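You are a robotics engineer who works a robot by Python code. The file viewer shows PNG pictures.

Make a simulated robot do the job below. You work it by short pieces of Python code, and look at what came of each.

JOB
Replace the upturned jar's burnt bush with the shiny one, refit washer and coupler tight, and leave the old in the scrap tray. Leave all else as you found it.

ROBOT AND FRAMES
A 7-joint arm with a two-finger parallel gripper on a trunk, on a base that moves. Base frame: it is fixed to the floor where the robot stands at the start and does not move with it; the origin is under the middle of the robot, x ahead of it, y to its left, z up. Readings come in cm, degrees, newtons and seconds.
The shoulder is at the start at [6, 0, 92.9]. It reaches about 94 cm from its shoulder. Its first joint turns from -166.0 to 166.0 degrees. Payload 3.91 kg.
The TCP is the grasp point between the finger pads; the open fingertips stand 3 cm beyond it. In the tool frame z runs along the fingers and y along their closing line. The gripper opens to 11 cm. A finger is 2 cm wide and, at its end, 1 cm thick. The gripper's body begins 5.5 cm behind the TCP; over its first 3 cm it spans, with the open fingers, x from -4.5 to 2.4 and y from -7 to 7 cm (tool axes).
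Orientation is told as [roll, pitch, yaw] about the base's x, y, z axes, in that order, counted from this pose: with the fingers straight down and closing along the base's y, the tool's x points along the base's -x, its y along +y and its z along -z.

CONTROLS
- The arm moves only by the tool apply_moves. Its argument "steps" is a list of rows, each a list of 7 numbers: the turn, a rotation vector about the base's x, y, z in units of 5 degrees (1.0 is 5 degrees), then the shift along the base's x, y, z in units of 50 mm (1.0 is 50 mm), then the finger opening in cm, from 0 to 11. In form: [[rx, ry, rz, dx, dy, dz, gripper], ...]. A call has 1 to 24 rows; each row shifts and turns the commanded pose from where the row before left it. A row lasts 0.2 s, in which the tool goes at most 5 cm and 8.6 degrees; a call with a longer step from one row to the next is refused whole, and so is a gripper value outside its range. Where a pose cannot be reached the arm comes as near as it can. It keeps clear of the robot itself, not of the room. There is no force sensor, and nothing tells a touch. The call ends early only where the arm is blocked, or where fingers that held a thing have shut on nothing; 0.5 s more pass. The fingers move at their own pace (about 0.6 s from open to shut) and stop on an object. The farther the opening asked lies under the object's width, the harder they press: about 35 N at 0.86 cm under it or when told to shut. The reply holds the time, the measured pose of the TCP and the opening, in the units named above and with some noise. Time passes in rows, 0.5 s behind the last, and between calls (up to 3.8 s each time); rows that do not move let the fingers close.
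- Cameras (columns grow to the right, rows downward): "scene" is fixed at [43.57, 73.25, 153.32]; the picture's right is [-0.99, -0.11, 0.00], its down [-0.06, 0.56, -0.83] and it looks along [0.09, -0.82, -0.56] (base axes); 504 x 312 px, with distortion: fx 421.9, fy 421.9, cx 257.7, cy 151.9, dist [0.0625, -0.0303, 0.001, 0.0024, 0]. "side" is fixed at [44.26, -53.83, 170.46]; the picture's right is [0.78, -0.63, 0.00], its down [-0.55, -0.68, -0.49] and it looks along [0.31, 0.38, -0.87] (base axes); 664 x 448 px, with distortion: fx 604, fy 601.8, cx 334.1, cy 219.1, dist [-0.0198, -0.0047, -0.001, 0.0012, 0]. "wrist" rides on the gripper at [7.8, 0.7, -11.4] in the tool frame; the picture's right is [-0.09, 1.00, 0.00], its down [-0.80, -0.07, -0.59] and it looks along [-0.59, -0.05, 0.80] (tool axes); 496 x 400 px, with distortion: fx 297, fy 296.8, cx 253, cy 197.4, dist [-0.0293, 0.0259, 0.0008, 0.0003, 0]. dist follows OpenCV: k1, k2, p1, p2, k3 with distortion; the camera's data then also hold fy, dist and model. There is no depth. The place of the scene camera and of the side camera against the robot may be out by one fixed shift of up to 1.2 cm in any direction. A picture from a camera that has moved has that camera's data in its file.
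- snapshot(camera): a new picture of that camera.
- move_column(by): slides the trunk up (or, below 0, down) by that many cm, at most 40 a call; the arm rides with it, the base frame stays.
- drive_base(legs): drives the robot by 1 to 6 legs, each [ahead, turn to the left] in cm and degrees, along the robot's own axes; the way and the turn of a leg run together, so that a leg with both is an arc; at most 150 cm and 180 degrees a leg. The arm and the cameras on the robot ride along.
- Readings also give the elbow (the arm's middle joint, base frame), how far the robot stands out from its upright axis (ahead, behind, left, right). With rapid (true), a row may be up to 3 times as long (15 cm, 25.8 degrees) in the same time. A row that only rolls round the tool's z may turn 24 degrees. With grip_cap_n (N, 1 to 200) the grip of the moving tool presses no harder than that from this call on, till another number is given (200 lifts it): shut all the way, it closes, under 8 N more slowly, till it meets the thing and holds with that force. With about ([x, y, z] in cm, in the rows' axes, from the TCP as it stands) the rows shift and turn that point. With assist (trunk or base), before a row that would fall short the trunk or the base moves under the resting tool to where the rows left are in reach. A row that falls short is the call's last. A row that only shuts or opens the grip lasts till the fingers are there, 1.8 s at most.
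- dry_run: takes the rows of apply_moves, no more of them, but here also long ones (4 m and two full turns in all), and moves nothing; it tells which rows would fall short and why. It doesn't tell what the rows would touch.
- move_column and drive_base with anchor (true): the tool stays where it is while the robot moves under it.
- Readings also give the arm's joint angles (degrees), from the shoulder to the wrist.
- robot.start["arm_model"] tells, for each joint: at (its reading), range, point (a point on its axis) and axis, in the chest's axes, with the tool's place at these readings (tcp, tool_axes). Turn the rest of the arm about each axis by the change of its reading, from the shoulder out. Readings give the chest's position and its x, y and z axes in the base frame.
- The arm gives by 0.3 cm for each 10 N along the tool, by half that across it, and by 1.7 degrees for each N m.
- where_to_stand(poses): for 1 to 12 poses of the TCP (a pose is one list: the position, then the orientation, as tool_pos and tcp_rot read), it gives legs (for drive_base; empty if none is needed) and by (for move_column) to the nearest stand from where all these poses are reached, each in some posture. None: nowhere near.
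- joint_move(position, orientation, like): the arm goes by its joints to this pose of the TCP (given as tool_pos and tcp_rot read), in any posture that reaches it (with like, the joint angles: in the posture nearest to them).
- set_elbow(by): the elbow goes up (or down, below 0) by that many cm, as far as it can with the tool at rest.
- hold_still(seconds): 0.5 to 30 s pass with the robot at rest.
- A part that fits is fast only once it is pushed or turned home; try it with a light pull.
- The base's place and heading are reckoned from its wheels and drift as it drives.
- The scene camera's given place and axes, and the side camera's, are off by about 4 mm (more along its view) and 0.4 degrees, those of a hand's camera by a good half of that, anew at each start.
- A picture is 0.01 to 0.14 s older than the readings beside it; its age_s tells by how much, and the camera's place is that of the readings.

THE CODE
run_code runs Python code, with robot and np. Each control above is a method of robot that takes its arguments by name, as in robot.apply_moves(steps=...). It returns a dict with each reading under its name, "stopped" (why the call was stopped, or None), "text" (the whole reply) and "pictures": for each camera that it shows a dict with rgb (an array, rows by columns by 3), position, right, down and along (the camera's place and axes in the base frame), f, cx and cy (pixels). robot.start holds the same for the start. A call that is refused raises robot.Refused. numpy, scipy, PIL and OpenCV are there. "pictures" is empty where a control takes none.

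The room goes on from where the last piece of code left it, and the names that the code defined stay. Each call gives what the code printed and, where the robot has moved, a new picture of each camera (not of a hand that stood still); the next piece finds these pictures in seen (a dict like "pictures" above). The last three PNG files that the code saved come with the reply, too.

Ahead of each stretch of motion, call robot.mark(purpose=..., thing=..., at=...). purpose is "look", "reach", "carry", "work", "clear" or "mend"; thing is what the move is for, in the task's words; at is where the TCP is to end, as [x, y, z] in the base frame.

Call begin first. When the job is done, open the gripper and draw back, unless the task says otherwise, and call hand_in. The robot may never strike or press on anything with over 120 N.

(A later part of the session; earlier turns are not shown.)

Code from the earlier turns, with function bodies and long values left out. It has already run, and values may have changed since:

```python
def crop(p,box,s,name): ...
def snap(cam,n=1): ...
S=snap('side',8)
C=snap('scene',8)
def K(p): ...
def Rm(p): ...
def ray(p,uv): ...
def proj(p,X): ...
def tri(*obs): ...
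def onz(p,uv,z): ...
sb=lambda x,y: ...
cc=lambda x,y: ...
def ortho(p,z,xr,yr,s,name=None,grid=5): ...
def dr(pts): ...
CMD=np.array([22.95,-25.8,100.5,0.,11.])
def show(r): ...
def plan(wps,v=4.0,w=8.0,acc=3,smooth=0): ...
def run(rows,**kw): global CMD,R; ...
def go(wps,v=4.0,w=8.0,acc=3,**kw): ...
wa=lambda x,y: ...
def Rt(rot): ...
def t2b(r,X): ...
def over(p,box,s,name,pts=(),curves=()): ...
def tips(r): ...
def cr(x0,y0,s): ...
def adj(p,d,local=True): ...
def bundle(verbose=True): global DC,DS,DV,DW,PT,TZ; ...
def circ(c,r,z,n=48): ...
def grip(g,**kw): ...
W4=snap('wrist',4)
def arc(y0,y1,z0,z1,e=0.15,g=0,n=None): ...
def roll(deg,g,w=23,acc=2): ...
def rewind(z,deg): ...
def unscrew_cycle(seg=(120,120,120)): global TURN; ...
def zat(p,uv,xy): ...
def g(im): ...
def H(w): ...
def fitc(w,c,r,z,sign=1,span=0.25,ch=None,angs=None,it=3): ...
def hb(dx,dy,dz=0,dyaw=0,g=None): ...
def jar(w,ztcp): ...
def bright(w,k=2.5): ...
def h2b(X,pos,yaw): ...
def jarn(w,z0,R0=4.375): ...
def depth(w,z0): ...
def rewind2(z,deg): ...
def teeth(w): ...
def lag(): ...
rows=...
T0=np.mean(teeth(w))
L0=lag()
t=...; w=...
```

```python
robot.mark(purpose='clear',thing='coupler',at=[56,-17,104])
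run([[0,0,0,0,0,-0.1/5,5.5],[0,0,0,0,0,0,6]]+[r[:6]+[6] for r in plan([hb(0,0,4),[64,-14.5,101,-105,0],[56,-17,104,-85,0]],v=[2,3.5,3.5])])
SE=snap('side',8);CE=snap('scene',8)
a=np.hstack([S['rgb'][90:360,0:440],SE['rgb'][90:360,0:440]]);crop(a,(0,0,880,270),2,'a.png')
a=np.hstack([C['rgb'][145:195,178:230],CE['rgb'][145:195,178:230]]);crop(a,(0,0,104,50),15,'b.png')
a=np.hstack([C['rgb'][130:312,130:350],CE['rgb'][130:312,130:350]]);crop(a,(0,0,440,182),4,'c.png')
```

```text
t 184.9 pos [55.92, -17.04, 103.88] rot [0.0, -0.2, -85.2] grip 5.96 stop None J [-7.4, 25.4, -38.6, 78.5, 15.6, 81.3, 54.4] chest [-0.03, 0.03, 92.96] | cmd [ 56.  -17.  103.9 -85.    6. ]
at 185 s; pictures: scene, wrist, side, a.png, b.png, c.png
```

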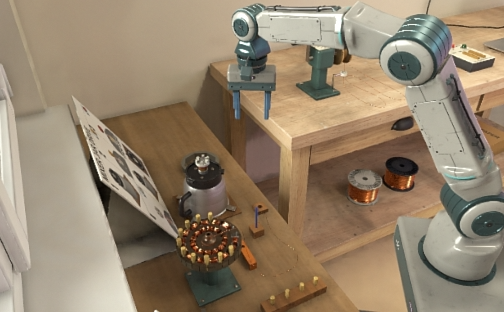

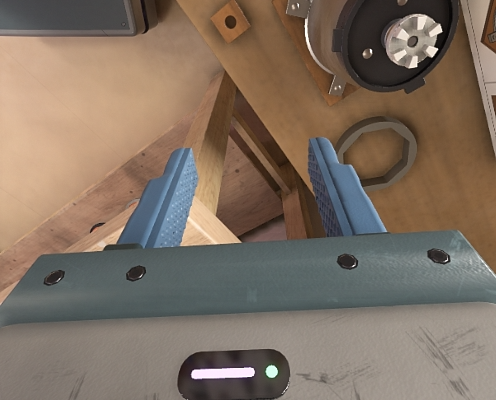

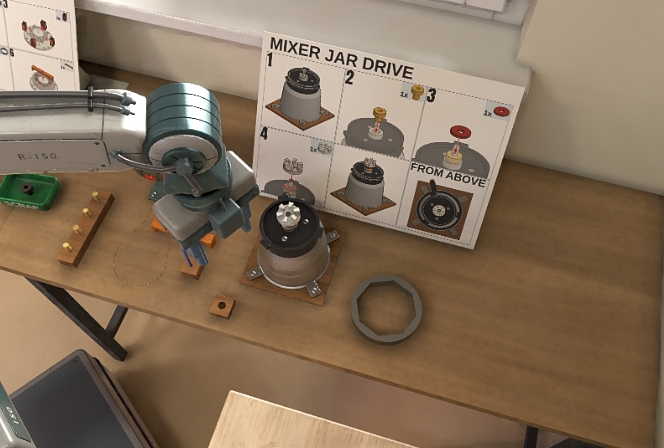

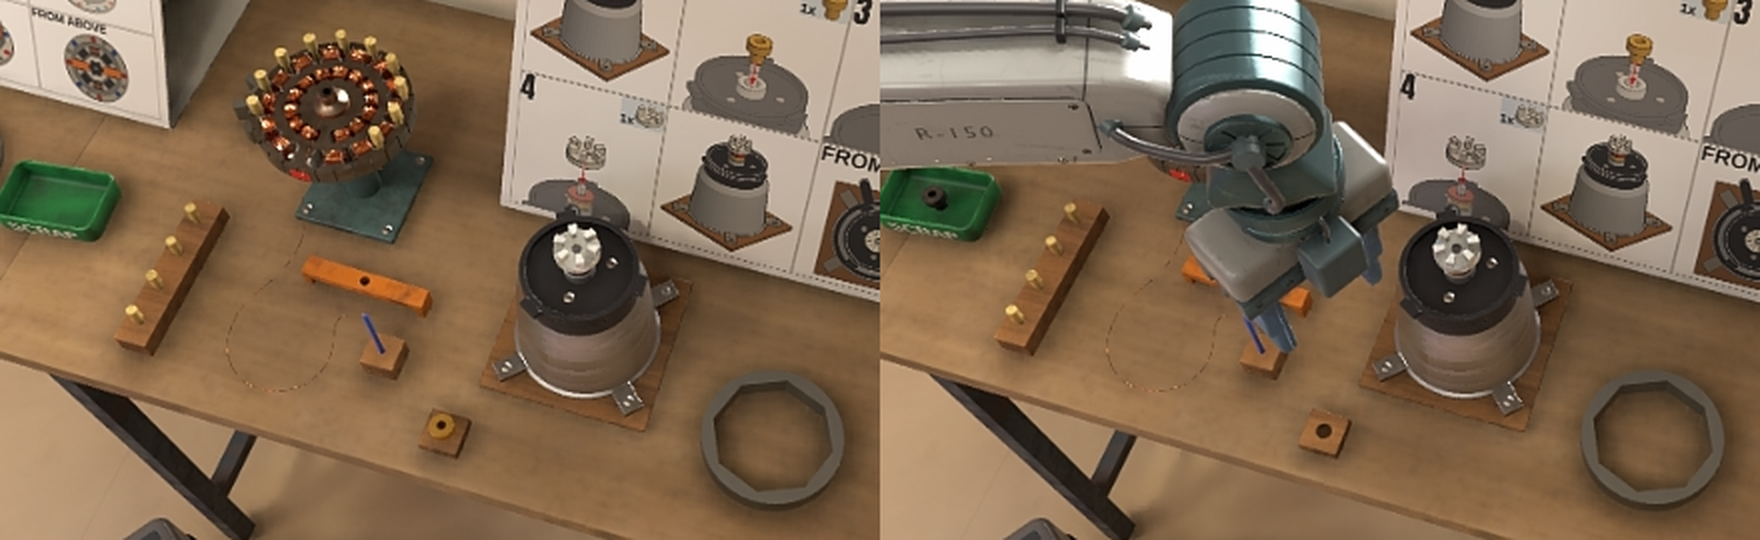

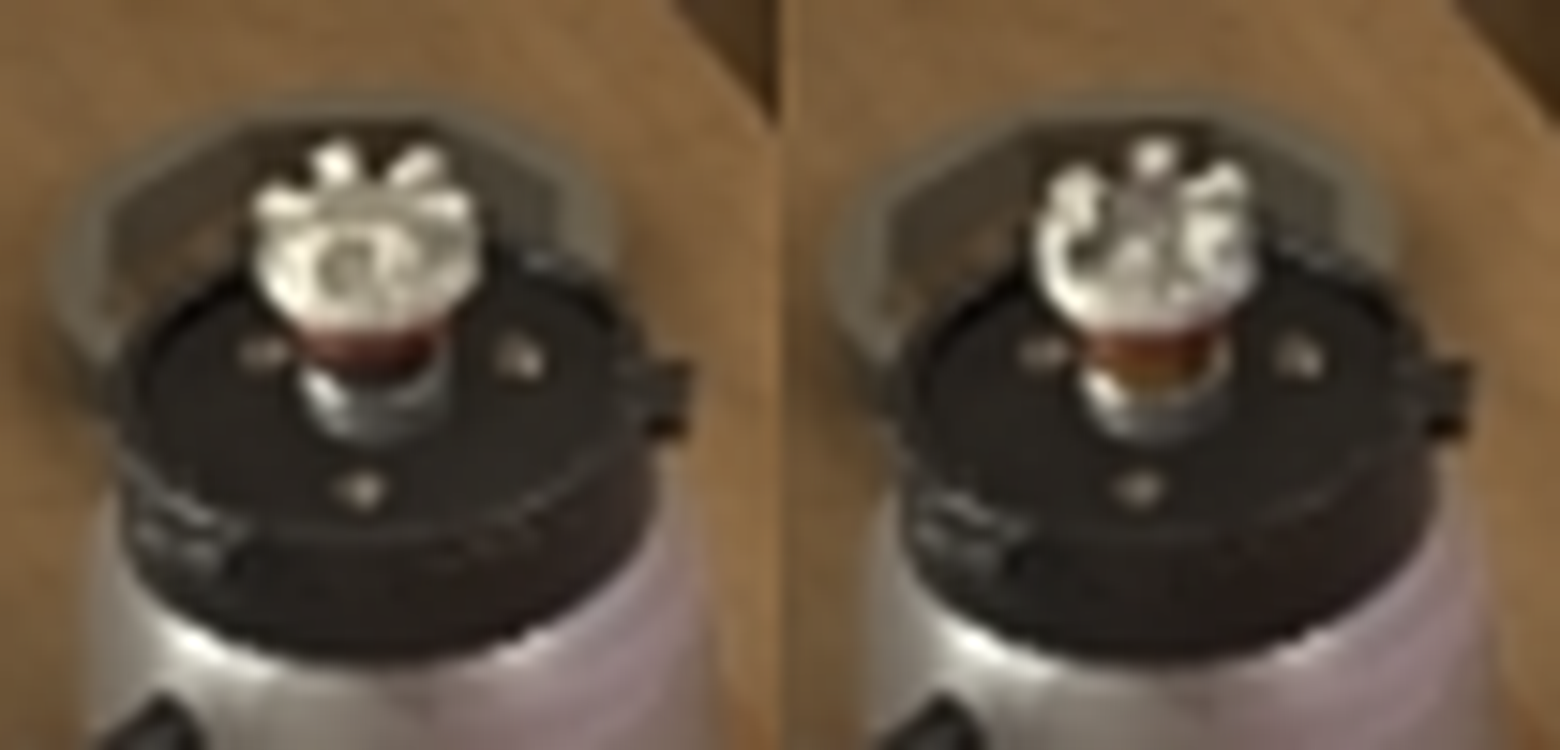

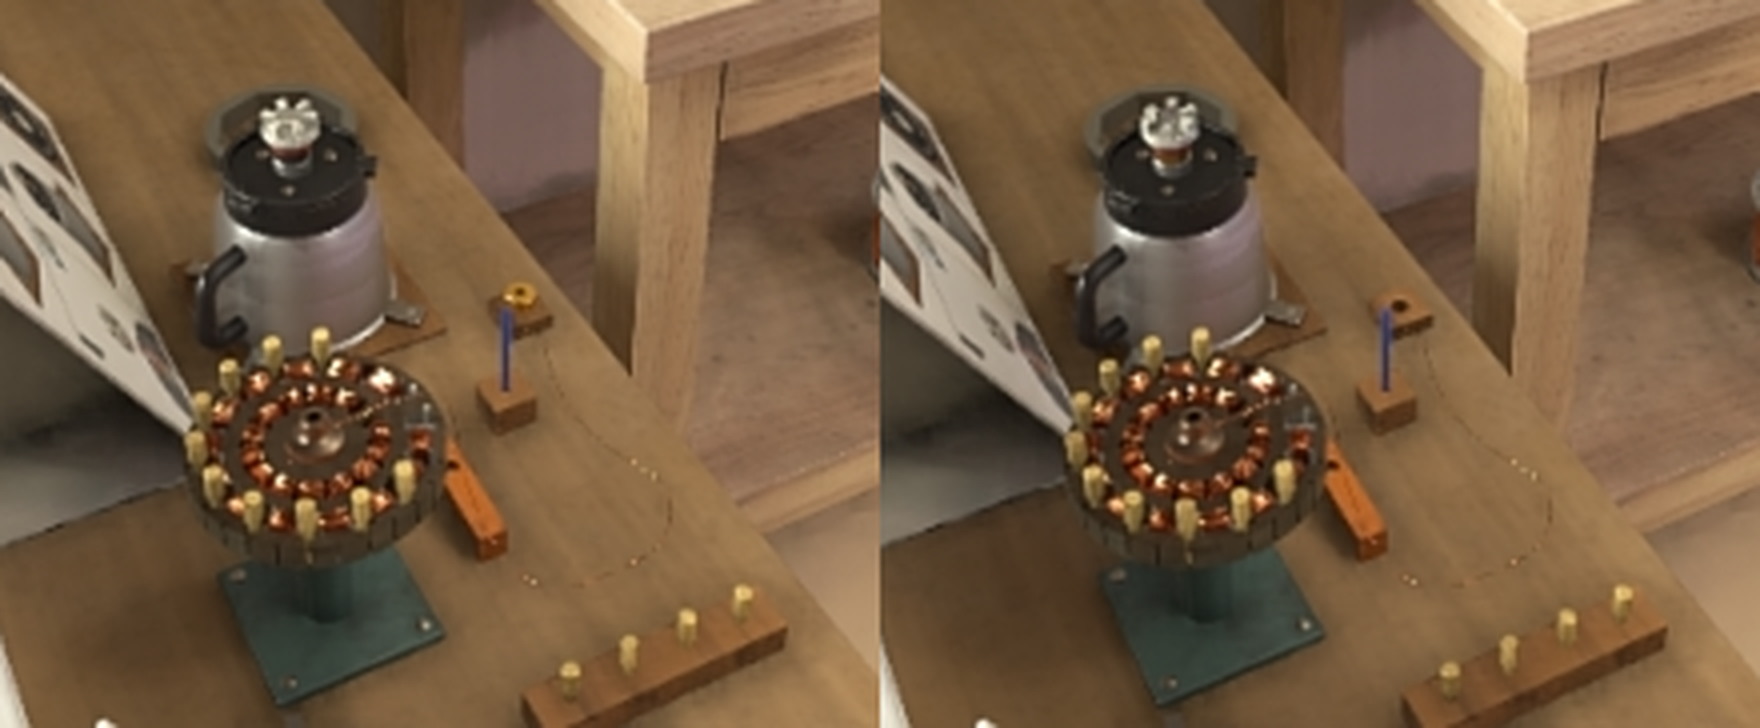

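Request:
hand_in()

```text
Handed in.
```

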